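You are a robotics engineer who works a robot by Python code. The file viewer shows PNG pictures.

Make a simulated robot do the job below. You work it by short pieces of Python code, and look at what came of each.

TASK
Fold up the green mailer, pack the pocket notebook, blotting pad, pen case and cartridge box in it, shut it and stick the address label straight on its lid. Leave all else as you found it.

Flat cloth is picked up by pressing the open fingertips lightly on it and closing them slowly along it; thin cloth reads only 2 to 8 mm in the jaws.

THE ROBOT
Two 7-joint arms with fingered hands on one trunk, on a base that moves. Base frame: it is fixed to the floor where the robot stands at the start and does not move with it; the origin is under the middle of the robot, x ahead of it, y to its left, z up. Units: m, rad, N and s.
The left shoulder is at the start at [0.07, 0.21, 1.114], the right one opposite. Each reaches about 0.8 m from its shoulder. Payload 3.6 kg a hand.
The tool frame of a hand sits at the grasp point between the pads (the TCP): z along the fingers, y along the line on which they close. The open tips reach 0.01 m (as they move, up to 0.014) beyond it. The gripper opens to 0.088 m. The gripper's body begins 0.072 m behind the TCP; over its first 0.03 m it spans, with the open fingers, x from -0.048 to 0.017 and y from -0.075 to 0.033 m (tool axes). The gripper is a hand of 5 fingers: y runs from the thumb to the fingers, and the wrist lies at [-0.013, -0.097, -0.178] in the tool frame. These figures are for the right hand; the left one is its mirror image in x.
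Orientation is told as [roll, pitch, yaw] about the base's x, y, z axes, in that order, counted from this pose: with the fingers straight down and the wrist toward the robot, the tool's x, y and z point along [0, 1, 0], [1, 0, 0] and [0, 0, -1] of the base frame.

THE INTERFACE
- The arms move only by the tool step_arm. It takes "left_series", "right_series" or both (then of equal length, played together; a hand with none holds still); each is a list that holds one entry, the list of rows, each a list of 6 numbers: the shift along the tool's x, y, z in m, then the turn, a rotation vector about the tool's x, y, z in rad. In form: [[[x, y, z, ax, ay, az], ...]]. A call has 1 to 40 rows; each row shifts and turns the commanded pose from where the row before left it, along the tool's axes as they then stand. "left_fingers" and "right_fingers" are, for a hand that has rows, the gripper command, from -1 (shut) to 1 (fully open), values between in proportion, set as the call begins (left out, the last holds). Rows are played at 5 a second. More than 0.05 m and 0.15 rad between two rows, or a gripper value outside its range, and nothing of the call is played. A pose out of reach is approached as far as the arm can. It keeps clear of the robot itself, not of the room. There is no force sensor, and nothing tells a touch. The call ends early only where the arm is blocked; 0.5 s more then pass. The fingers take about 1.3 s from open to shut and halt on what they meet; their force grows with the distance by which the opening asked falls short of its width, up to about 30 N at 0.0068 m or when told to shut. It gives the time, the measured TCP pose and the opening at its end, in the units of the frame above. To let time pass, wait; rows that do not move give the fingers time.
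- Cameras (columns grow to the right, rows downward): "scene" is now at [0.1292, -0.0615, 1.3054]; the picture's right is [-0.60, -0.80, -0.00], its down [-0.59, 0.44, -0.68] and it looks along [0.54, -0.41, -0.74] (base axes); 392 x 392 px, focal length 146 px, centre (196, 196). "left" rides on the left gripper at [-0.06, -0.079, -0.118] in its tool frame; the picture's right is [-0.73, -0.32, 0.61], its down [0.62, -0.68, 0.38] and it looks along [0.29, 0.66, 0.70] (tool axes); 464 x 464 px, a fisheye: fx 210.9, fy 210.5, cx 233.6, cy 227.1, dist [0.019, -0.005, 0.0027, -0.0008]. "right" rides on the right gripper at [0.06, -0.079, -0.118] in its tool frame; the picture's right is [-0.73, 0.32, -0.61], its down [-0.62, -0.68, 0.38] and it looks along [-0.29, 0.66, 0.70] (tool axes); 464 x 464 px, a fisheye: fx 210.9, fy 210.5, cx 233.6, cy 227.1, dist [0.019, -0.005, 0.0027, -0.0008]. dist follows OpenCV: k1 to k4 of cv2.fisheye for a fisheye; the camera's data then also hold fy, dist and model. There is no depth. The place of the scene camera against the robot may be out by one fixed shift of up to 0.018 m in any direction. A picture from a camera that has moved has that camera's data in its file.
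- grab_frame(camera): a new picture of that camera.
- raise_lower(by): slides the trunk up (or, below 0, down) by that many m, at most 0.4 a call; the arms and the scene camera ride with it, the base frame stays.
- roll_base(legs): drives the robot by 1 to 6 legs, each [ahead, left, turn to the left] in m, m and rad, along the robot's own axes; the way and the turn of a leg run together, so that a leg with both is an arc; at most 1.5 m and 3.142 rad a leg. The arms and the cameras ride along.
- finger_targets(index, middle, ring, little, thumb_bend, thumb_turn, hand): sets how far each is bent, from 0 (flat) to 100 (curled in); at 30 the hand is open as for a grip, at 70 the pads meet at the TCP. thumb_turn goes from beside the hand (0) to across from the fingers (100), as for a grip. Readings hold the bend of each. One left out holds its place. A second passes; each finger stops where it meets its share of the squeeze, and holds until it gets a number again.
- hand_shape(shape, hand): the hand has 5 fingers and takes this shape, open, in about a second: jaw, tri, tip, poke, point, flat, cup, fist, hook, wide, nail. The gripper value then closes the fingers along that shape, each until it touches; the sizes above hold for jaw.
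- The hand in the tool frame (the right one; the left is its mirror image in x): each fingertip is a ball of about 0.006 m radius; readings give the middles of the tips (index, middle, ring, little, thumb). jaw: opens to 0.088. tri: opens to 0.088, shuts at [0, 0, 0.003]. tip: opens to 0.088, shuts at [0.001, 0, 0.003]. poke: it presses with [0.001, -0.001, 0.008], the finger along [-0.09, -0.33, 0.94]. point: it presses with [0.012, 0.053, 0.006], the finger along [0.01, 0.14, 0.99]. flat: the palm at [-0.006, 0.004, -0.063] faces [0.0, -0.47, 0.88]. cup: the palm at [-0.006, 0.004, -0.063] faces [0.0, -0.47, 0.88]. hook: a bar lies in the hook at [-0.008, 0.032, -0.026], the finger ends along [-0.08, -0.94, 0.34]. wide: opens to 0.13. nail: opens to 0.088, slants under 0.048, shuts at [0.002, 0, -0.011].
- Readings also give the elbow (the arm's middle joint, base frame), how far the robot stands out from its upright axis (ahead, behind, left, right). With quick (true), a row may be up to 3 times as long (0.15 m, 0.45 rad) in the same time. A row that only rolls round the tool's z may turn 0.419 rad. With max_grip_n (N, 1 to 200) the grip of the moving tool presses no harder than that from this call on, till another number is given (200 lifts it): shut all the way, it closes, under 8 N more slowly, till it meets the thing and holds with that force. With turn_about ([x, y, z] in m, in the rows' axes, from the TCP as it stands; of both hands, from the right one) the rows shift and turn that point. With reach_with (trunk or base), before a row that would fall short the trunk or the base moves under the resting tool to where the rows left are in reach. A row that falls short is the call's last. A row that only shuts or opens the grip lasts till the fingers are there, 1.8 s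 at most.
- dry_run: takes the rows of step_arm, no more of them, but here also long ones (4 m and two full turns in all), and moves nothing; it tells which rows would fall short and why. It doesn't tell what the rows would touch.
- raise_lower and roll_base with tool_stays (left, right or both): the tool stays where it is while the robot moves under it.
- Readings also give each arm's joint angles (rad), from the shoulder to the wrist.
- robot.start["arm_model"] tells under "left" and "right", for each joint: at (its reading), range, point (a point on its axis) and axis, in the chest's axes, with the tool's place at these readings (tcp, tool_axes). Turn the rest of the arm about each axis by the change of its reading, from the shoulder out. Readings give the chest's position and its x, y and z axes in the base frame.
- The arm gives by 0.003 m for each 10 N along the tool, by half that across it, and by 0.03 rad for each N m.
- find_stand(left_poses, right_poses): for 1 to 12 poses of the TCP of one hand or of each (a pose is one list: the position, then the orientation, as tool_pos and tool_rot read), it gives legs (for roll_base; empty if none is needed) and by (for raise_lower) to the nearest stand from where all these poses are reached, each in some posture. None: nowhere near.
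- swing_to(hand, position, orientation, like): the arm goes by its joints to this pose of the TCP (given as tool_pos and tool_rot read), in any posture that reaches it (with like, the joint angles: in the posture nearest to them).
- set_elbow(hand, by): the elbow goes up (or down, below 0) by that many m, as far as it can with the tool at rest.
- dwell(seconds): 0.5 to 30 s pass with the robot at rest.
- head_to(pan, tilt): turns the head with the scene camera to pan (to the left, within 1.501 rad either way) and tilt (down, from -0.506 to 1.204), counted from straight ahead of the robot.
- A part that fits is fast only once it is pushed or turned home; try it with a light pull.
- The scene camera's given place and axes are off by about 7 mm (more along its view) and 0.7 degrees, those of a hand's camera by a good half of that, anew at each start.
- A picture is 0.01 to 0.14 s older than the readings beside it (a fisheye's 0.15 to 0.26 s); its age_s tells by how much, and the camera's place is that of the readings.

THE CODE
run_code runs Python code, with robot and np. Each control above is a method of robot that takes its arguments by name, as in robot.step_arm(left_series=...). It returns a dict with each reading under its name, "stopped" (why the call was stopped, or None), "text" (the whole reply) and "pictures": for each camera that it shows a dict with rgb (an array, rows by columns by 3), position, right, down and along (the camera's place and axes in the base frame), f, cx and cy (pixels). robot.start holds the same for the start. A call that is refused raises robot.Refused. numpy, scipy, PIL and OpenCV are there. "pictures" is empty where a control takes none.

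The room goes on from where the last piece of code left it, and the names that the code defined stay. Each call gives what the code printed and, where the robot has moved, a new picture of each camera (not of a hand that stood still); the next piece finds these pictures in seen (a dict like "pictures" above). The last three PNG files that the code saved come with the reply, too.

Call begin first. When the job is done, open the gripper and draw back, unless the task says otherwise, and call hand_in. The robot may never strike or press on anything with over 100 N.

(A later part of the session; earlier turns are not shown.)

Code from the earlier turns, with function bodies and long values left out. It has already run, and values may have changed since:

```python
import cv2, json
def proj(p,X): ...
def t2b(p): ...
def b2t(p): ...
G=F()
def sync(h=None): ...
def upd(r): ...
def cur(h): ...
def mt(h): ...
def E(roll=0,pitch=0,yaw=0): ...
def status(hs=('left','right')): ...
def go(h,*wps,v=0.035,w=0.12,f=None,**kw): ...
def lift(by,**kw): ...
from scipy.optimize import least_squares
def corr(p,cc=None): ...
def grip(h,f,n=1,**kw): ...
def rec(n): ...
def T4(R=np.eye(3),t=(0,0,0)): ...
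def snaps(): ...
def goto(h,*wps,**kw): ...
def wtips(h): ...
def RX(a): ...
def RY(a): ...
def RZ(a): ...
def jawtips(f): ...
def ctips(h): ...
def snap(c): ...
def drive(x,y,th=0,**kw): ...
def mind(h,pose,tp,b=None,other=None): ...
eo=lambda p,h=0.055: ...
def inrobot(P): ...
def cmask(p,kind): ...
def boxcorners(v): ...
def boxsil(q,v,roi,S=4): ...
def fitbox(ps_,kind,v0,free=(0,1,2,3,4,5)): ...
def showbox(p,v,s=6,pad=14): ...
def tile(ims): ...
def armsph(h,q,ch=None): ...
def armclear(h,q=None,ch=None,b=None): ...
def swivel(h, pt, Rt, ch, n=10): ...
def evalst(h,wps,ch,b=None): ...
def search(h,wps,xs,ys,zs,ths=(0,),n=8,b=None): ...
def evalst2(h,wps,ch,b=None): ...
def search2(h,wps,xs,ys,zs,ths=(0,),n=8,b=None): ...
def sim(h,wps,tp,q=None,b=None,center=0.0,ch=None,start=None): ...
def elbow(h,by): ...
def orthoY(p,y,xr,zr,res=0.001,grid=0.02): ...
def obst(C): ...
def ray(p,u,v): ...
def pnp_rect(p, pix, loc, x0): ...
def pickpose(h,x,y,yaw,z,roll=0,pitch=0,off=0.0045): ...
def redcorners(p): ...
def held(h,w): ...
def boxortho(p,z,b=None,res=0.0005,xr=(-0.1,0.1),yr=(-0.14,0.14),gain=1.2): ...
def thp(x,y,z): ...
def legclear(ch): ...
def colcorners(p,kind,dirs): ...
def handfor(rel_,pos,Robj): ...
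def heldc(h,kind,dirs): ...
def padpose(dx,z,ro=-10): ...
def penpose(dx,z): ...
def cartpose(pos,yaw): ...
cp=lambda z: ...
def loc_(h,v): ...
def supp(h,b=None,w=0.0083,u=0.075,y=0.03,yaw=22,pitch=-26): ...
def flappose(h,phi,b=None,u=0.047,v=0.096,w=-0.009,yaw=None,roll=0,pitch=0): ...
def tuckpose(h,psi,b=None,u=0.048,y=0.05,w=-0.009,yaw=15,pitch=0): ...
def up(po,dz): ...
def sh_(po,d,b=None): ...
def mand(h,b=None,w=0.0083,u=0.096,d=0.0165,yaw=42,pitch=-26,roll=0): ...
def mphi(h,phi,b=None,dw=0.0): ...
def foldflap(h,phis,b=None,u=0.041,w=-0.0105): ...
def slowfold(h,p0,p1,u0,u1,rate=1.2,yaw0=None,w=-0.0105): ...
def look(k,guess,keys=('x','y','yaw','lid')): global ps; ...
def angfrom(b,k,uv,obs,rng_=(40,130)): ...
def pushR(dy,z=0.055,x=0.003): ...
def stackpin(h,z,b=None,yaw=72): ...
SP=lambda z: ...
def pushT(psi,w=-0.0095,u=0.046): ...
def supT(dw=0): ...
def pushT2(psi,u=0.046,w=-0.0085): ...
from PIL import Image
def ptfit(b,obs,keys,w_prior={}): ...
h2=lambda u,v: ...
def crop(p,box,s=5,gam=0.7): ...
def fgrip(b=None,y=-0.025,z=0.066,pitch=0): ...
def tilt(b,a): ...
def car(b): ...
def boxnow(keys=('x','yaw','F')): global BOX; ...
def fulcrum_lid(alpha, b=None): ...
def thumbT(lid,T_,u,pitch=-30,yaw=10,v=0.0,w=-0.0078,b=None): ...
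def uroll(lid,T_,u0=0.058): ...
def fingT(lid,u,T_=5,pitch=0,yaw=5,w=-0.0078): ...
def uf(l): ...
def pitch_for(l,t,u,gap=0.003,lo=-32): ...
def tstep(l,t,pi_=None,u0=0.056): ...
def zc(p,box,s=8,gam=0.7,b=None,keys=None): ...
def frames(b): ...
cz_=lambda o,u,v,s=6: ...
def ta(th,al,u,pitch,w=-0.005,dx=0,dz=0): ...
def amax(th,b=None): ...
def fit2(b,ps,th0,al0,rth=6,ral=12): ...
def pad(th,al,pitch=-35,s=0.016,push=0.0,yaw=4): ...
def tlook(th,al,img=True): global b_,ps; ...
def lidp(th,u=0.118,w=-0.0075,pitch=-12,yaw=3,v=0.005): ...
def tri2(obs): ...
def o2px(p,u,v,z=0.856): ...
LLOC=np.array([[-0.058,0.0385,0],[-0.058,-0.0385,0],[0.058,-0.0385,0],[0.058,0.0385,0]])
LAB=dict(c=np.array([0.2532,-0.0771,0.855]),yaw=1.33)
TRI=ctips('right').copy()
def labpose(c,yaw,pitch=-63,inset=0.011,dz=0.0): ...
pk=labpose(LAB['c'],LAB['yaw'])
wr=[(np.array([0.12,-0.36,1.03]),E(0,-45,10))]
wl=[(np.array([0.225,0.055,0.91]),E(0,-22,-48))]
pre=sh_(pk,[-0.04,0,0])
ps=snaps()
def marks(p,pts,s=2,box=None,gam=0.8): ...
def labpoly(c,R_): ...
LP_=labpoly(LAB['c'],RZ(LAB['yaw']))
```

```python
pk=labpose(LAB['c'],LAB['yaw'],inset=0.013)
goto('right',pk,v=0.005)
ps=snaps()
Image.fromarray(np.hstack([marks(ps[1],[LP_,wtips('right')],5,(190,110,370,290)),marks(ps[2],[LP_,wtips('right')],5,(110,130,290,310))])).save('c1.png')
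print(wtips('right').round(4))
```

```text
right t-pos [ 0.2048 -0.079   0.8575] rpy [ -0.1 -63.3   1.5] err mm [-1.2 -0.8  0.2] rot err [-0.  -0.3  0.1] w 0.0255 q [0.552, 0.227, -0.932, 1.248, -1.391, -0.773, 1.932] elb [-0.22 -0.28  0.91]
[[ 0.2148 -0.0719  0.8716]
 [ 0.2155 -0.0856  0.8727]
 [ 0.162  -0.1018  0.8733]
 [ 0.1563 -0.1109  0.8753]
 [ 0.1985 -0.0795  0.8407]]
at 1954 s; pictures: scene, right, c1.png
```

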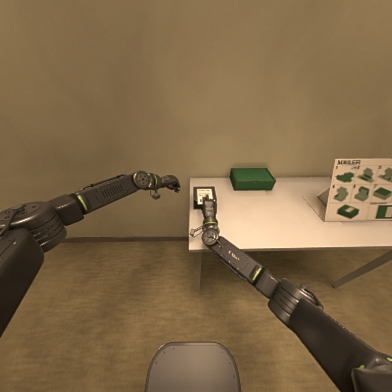

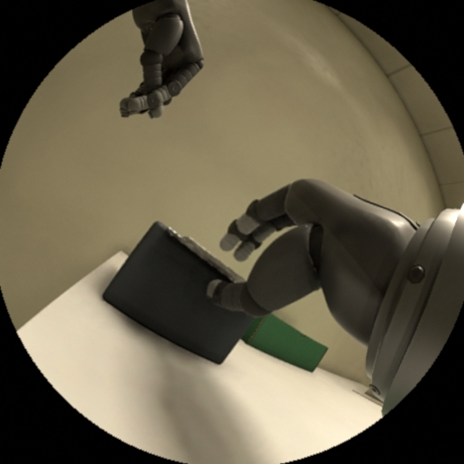

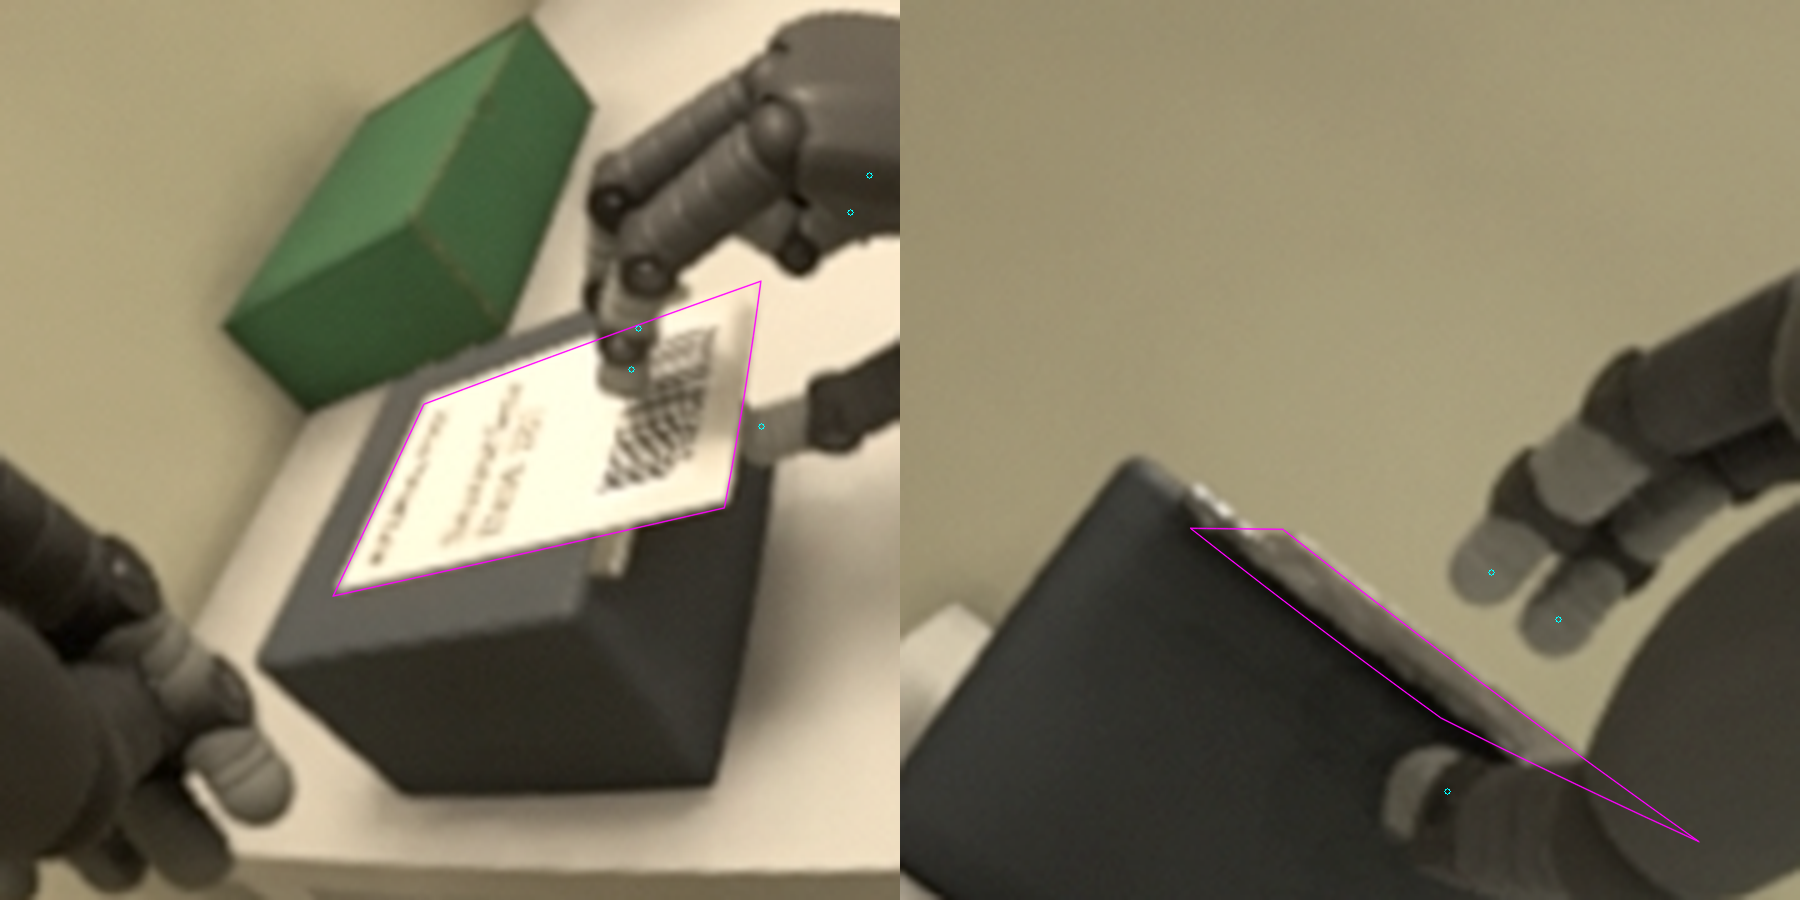

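```python
grip('right',-0.8,n=3,max_grip_n=6); print(wtips('right').round(4))
pl0=snap('left')
grip('right',-1,n=6,max_grip_n=6); upd(robot.dwell(seconds=0.8)); status(['right']); print(G.r['right_bend'],ctips('right').round(4),wtips('right').round(4))
ps=snaps()
Image.fromarray(np.hstack([marks(pl0,[LP_],5,(190,110,370,290)),marks(ps[1],[LP_],5,(190,110,370,290))])).save('c1.png')
crop(ps[2],(110,130,290,310),5).save('c2.png')
```

```text
[[ 0.2118 -0.0719  0.8651]
 [ 0.212  -0.0864  0.8655]
 [ 0.1622 -0.1019  0.8733]
 [ 0.1563 -0.1103  0.8747]
 [ 0.2021 -0.0788  0.8457]]
right t-pos [ 0.2046 -0.0768  0.8574] rpy [ -0.1 -63.4   1.5] err mm [-1.4  1.4  0.1] rot err [-0.  -0.4  0.1] w 0.0 q [0.552, 0.227, -0.934, 1.244, -1.396, -0.775, 1.939] elb [-0.22 -0.28  0.91]
[70.0, 70.0, 100.0, 100.0, 70.0, 100.0] [[ 0.0069  0.0053  0.0033]
 [-0.0071  0.0063  0.0031]
 [-0.0209 -0.0051 -0.0536]
 [-0.0308 -0.0051 -0.06  ]
 [-0.0002 -0.0061  0.0033]] [[ 0.2098 -0.0697  0.8607]
 [ 0.2104 -0.0837  0.8617]
 [ 0.155  -0.0989  0.8768]
 [ 0.1495 -0.109   0.8797]
 [ 0.2049 -0.077   0.8505]]
at 1958 s; pictures: scene, right, c1.png, c2.png
```

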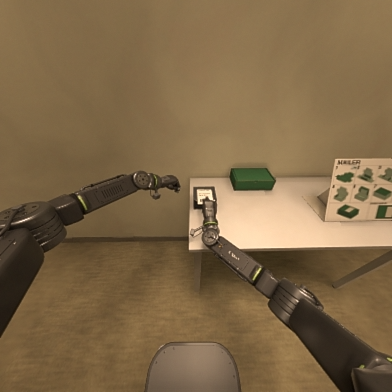

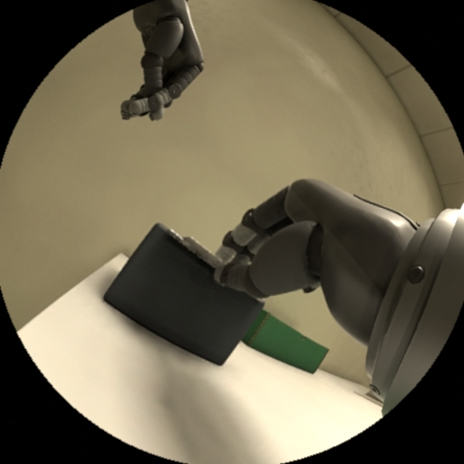

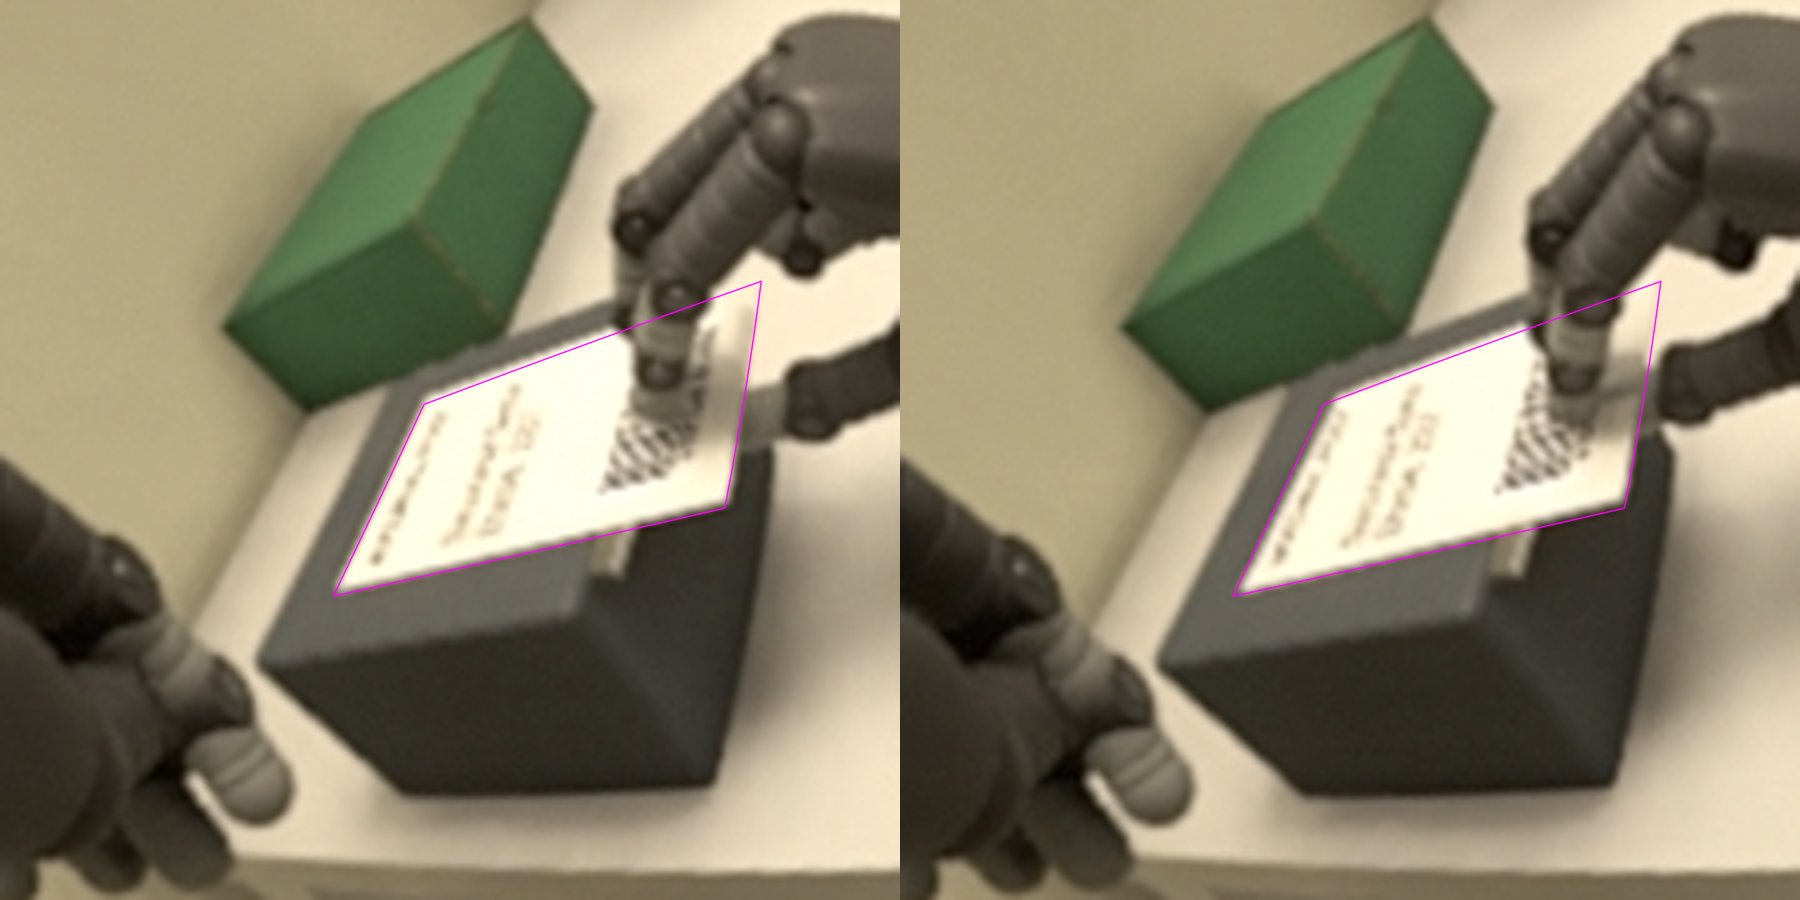

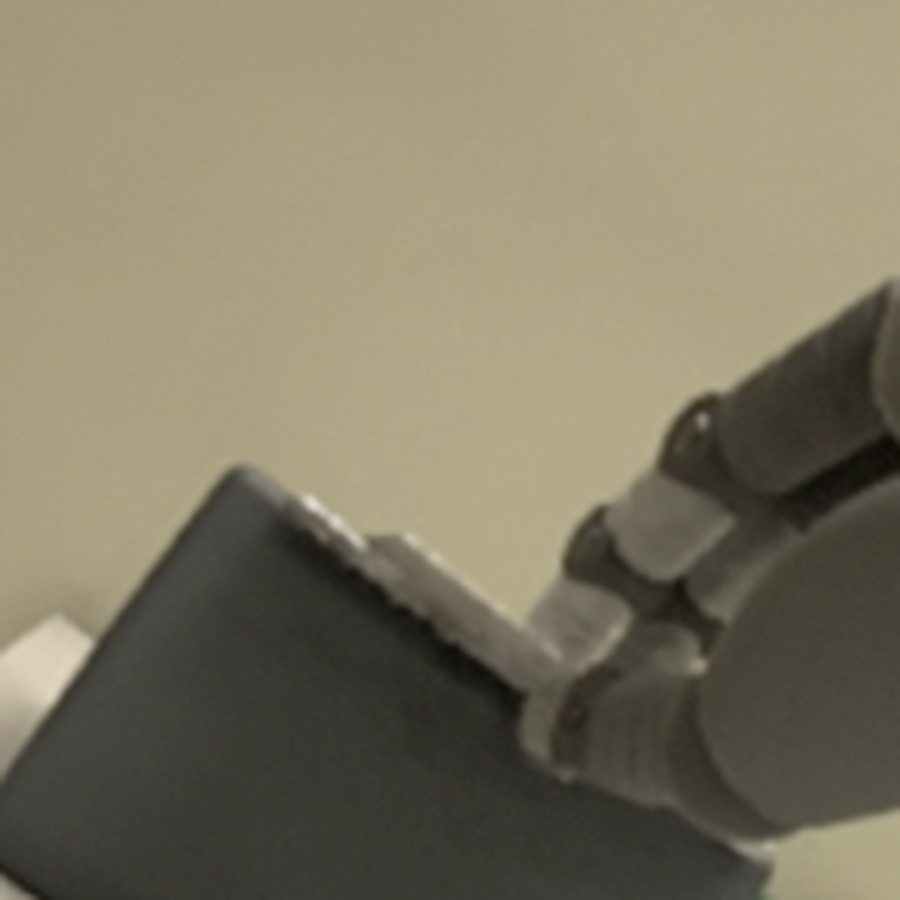

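```python
p,R=cur('right'); PK0=(p.copy(),R.copy())
ims=[]
for d in ([0,0,0.008],[0.001,0,0.02]):
    go('right',(p+d,R),v=0.0015); print(G.r['right_bend'],ctips('right')[[0,1,4]].round(4))
    pl=snap('left'); ims.append(marks(pl,[LP_],5,(190,100,370,280)))
Image.fromarray(np.hstack(ims)).save('c1.png')
crop(snap('right'),(110,130,290,310),5).save('c2.png')
```

```text
right t-pos [ 0.2048 -0.0782  0.8654] rpy [ -0.1 -63.4   1.5] err mm [-1.2 -0.   0.1] rot err [-0.  -0.4  0.1] w 0.0 q [0.552, 0.232, -0.922, 1.272, -1.37, -0.766, 1.902] elb [-0.22 -0.28  0.91]
[70.0, 70.0, 100.0, 100.0, 70.0, 100.0] [[ 0.0069  0.0053  0.0033]
 [-0.0077  0.0044  0.0031]
 [ 0.0001 -0.0044  0.0023]]
right t-pos [ 0.2062 -0.078   0.8765] rpy [ -0.1 -63.4   1.6] err mm [-0.8  0.2 -0.8] rot err [-0.  -0.4  0.2] w 0.0 q [0.552, 0.239, -0.904, 1.314, -1.328, -0.757, 1.845] elb [-0.22 -0.28  0.91]
[70.0, 71.0, 100.0, 100.0, 70.0, 100.0] [[ 0.0069  0.0053  0.0033]
 [-0.0081  0.0047  0.0029]
 [-0.0009 -0.0053  0.0018]]
at 1962 s; pictures: scene, right, c1.png, c2.png
```

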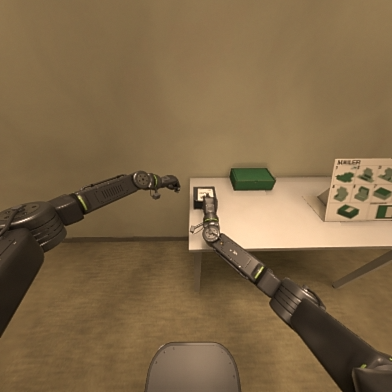

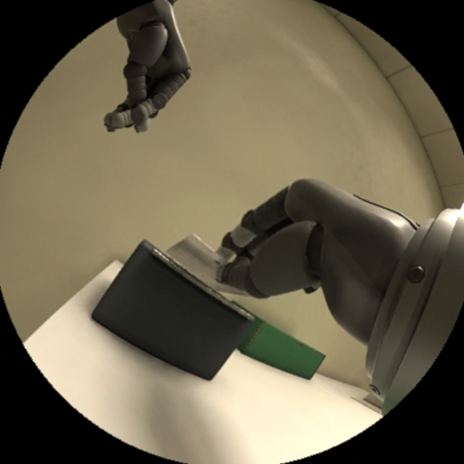

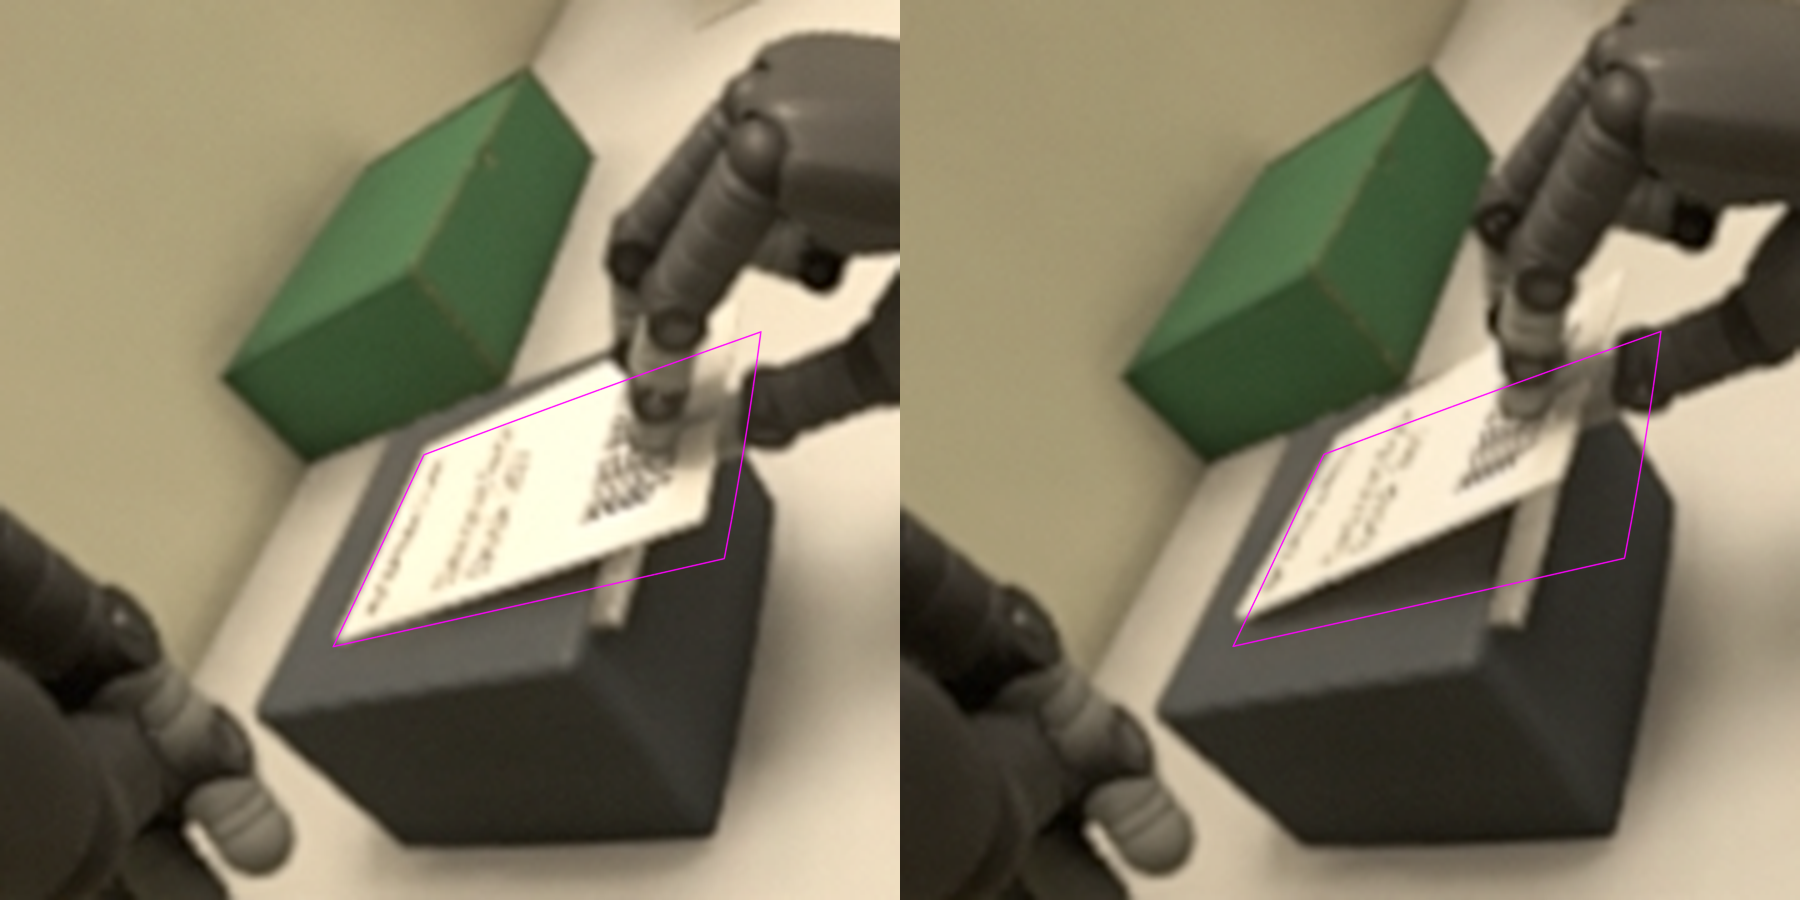

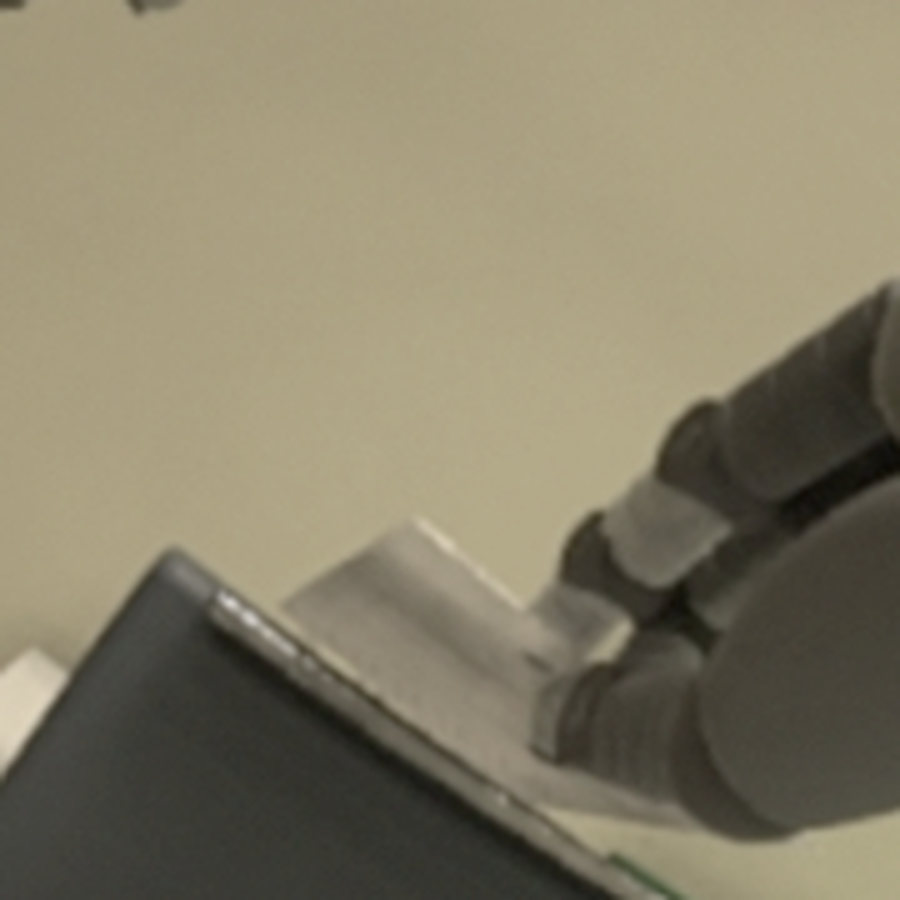

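```python
p,R=PK0; ims=[]
for d in ([0.002,0,0.04],[0.0,0,0.075]):
    go('right',(p+d,R),v=0.002); print(G.r['right_bend'],ctips('right')[[0,1,4]].round(4))
    pl=snap('left'); ims.append(marks(pl,[LP_],5,(180,60,360,260)))
Image.fromarray(np.hstack(ims)).save('c1.png')
ps=snaps(); crop(ps[2],(110,150,310,350),5).save('c2.png')
```

```text
right t-pos [ 0.2081 -0.0769  0.8976] rpy [ -0.2 -63.4   1.7] err mm [0.1 1.3 0.3] rot err [-0.1 -0.4  0.2] w 0.0 q [0.557, 0.244, -0.878, 1.377, -1.257, -0.747, 1.747] elb [-0.22 -0.28  0.91]
[70.0, 71.0, 100.0, 100.0, 70.0, 100.0] [[ 0.0069  0.0053  0.0033]
 [-0.0087  0.0023  0.0037]
 [-0.0008 -0.0055  0.0027]]
right t-pos [ 0.2061 -0.0761  0.9331] rpy [ -0.1 -63.4   1.5] err mm [0.1 2.1 0.8] rot err [-0.  -0.4  0.2] w 0.0 q [0.576, 0.269, -0.86, 1.487, -1.117, -0.761, 1.592] elb [-0.21 -0.29  0.92]
[71.0, 71.0, 100.0, 100.0, 70.0, 100.0] [[ 0.0068  0.0044  0.0016]
 [-0.0061  0.0034  0.0032]
 [-0.0003 -0.0047  0.0029]]
at 1969 s; pictures: scene, right, c1.png, c2.png
```

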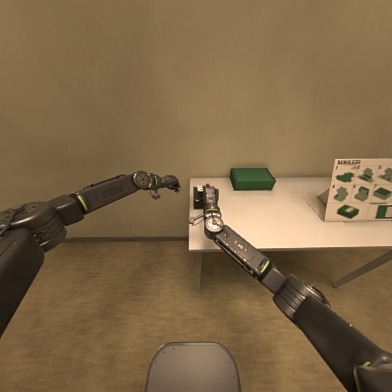

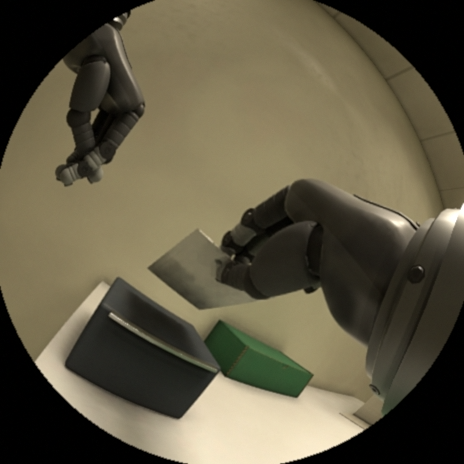

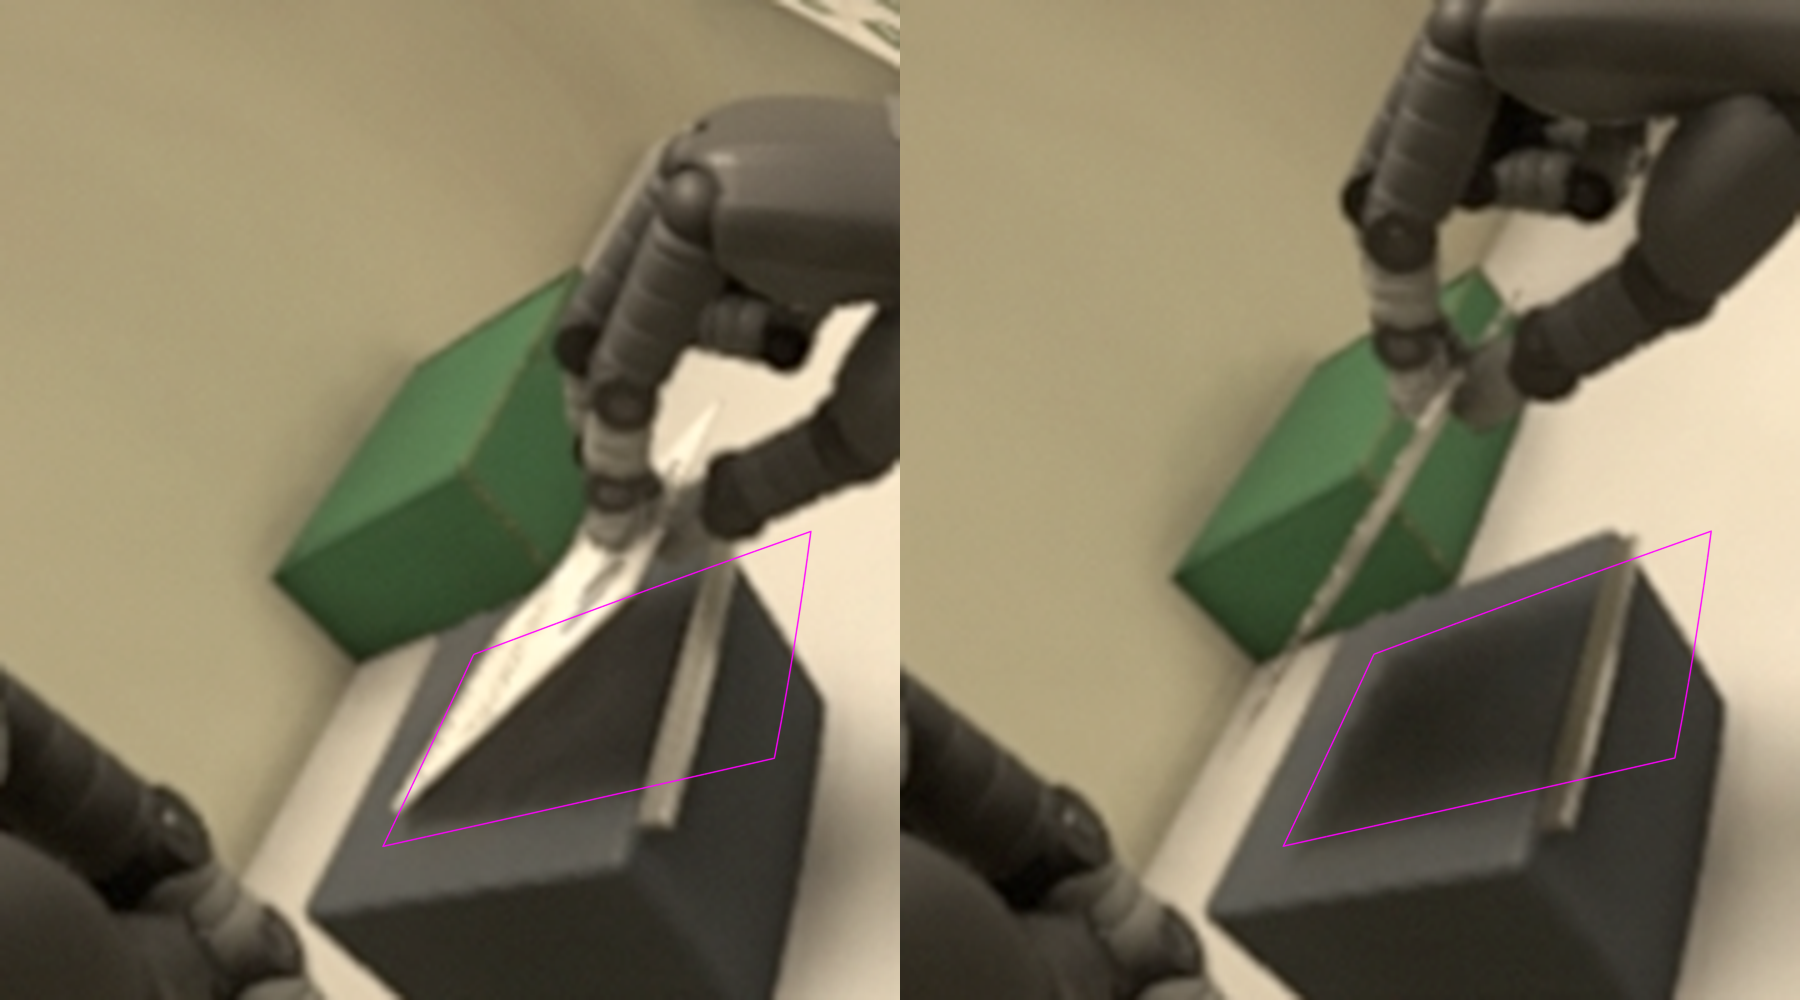

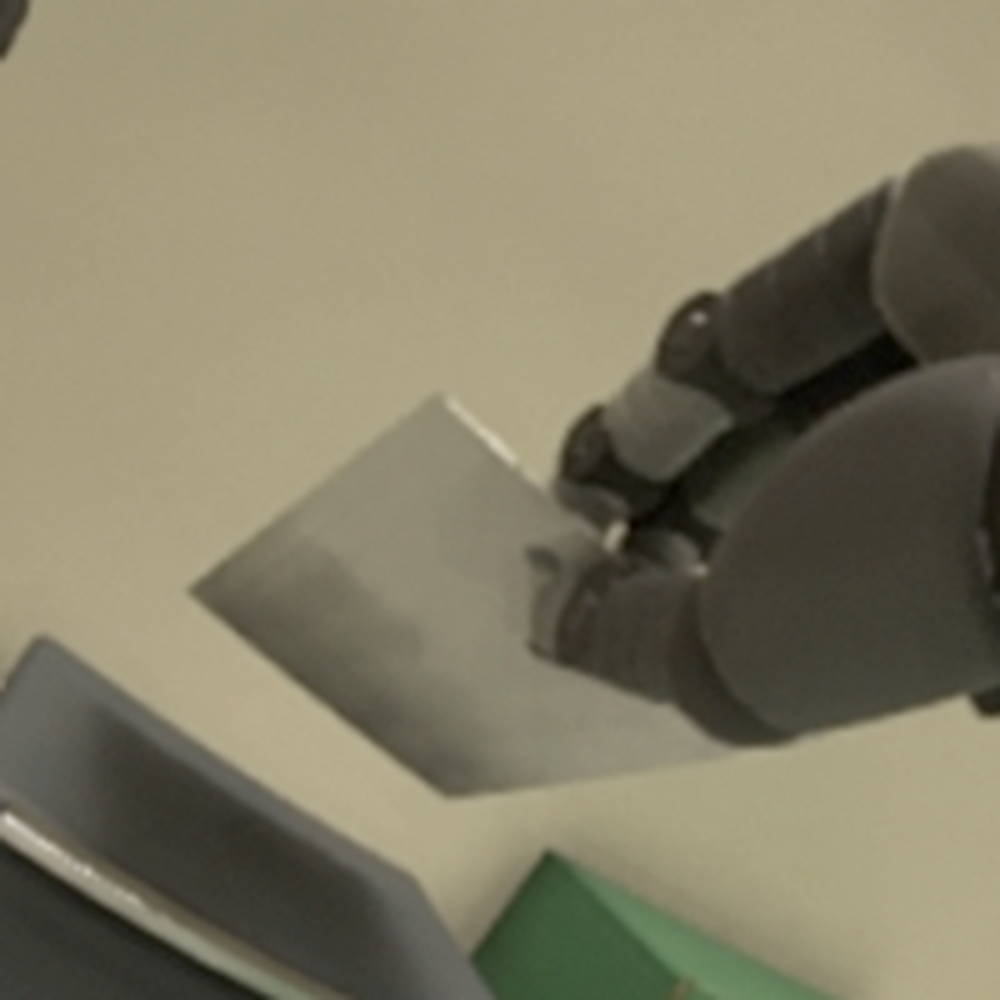

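```python
def subcorner(p,uv,win=3):
    g=cv2.cvtColor(p['rgb'],cv2.COLOR_RGB2GRAY).astype(np.float32); c=np.array([[uv]],np.float32)
    return cv2.cornerSubPix(g,c,(win,win),(-1,-1),(3,40,0.01))[0,0]
def labR(x): return RZ(x[5])@RY(x[4])@RX(x[3])
def labfit(obs,x0,edges=()):
    # obs: (pic,pixel,corner index); edges: (pic,pixel,edge index)
    def f(x):
        R_=labR(x); out=[]
        for p,uv,i in obs: out+=list(proj(corr(p),t2b((R_@LLOC[i]+x[:3])[None]))[0]-np.array(uv))
        for p,uv,i in edges:
            L_=proj(corr(p),t2b(np.linspace(LLOC[i],LLOC[(i+1)%4],60)@R_.T+x[:3])); j=min(np.argmin(np.linalg.norm(L_-uv,axis=1)),58); t=L_[j+1]-L_[j]; t/=np.linalg.norm(t); d=np.array(uv)-L_[j]
            out.append(t[0]*d[1]-t[1]*d[0])
        return np.array(out)
    r_=least_squares(f,np.array(x0,float),x_scale=[.001,.001,.001,1,1,1]); print('label',r_.x.round(4),'res',r_.fun.round(1)); return r_.x
o_=(110,150); c5=lambda u,v:cz_(o_,u,v,5)
xl=labfit([(ps[2],c5(441,392),0),(ps[2],c5(188,590),3),(ps[2],c5(448,799),2)],[0.25,-0.077,0.91,0,27,1],[(ps[2],c5(735,755),1),(ps[2],c5(545,488),0)])
p,R=mt('right'); LREL=np.linalg.inv(T4(R,p))@T4(labR(xl),xl[:3]); print(LREL.round(3))
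print('tips in label',((wtips('right')-xl[:3])@labR(xl))[[0,1,4]].round(4))
LP2=labpoly(xl[:3],labR(xl))
Image.fromarray(np.hstack([marks(ps[1],[LP2],5,(180,60,360,260)),marks(ps[2],[LP2],5,(110,150,310,350))])).save('c1.png')
```

```text
label [ 0.2493 -0.0787  0.911   4.8804 26.1366  1.7789] res [ 0. -0.  0.  0. -0. -0.  0. -0.]
[[ 0.005  0.997 -0.083 -0.004]
 [ 0.009  0.083  0.996 -0.   ]
 [ 1.    -0.005 -0.008  0.048]
 [ 0.     0.     0.     1.   ]]
tips in label [[-0.0468  0.0111  0.0043]
 [-0.0453 -0.0018  0.0044]
 [-0.0456  0.0033 -0.0042]]
at 1969 s; pictures: c1.png
```

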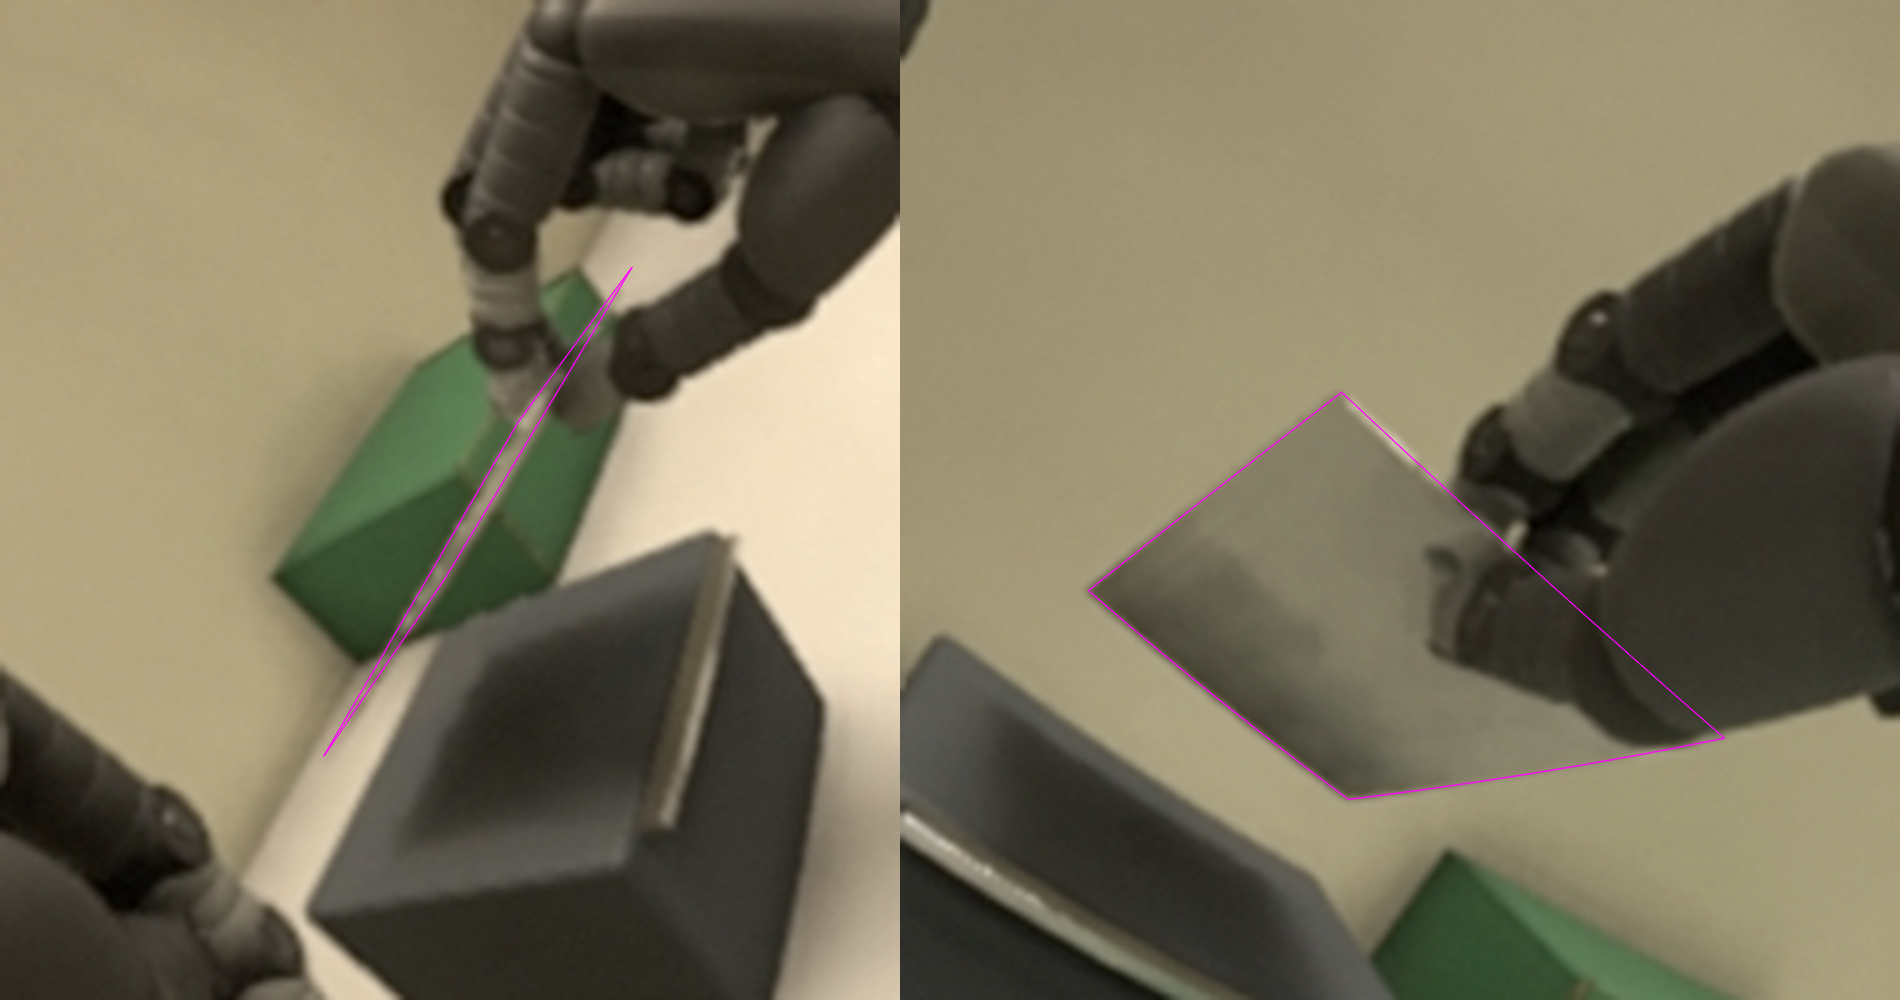

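```python
p,R=cur('right')
goto('right',(p+[-0.045,0,0.02],R),v=0.006)
wl=[(np.array([0.15,0.07,1.0]),E(0,-20,-48))]
sim('left',wl,jawtips(-1)); goto('left',*wl,v=0.02)
print(legclear((-0.25,-0.33,1.16,0)))
drive(-0.25,-0.33,0)
print(G.r['right_bend'],ctips('right')[[0,1,4]].round(4)); status()
ps=snaps()
def labnow():
    p,R=mt('right'); M=T4(R,p)@LREL; return M[:3,3],M[:3,:3]
LP2=labpoly(*labnow())
Image.fromarray(np.hstack([marks(ps[1],[LP2],2),marks(ps[2],[LP2],2)])).save('c1.png')
```

```text
right t-pos [ 0.1612 -0.0792  0.9524] rpy [ -0.2 -63.2   1.1] err mm [ 0.2 -1.   0.1] rot err [-0.1 -0.2 -0.4] w 0.0 q [0.494, 0.335, -0.862, 1.73, -1.021, -0.86, 1.431] elb [-0.24 -0.31  0.91]
0 ok [ 1.69  0.77 -1.82  1.63  1.64 -0.41  0.  ] marg 0.75 arm {} hand {}
left t-pos [0.149  0.0697 1.0005] rpy [  0.2 -20.2 -48.1] err mm [-1.  -0.3  0.5] rot err [-0.  -0.2 -0.1] w 0.0002 q [1.726, 0.777, -1.861, 1.642, 1.669, -0.386, -0.002] elb [-0.16  0.39  1.19]
0.0868033988749895
base [-0.2602 -0.3329 -0.014 ] chest [-0.2562 -0.3338  1.1597] []
[71.0, 71.0, 100.0, 100.0, 70.0, 100.0] [[ 0.0078  0.004   0.0018]
 [-0.0079  0.0032  0.0021]
 [-0.0003 -0.0047  0.0029]]
left t-pos [ 0.3564 -0.2517  1.001 ] rpy [  0.3 -19.8 -49. ] err mm [0. 0. 0.] rot err [0. 0. 0.] w 0.0002 q [1.728, 0.773, -1.861, 1.642, 1.665, -0.393, 0.0] elb [0.05 0.07 1.19]
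right t-pos [ 0.3681 -0.4     0.9523] rpy [ -0.2 -63.1   0.3] err mm [0. 0. 0.] rot err [0. 0. 0.] w 0.0 q [0.496, 0.335, -0.86, 1.733, -1.018, -0.862, 1.426] elb [-0.03 -0.63  0.91]
at 1978 s; pictures: scene, right, left, c1.png
```

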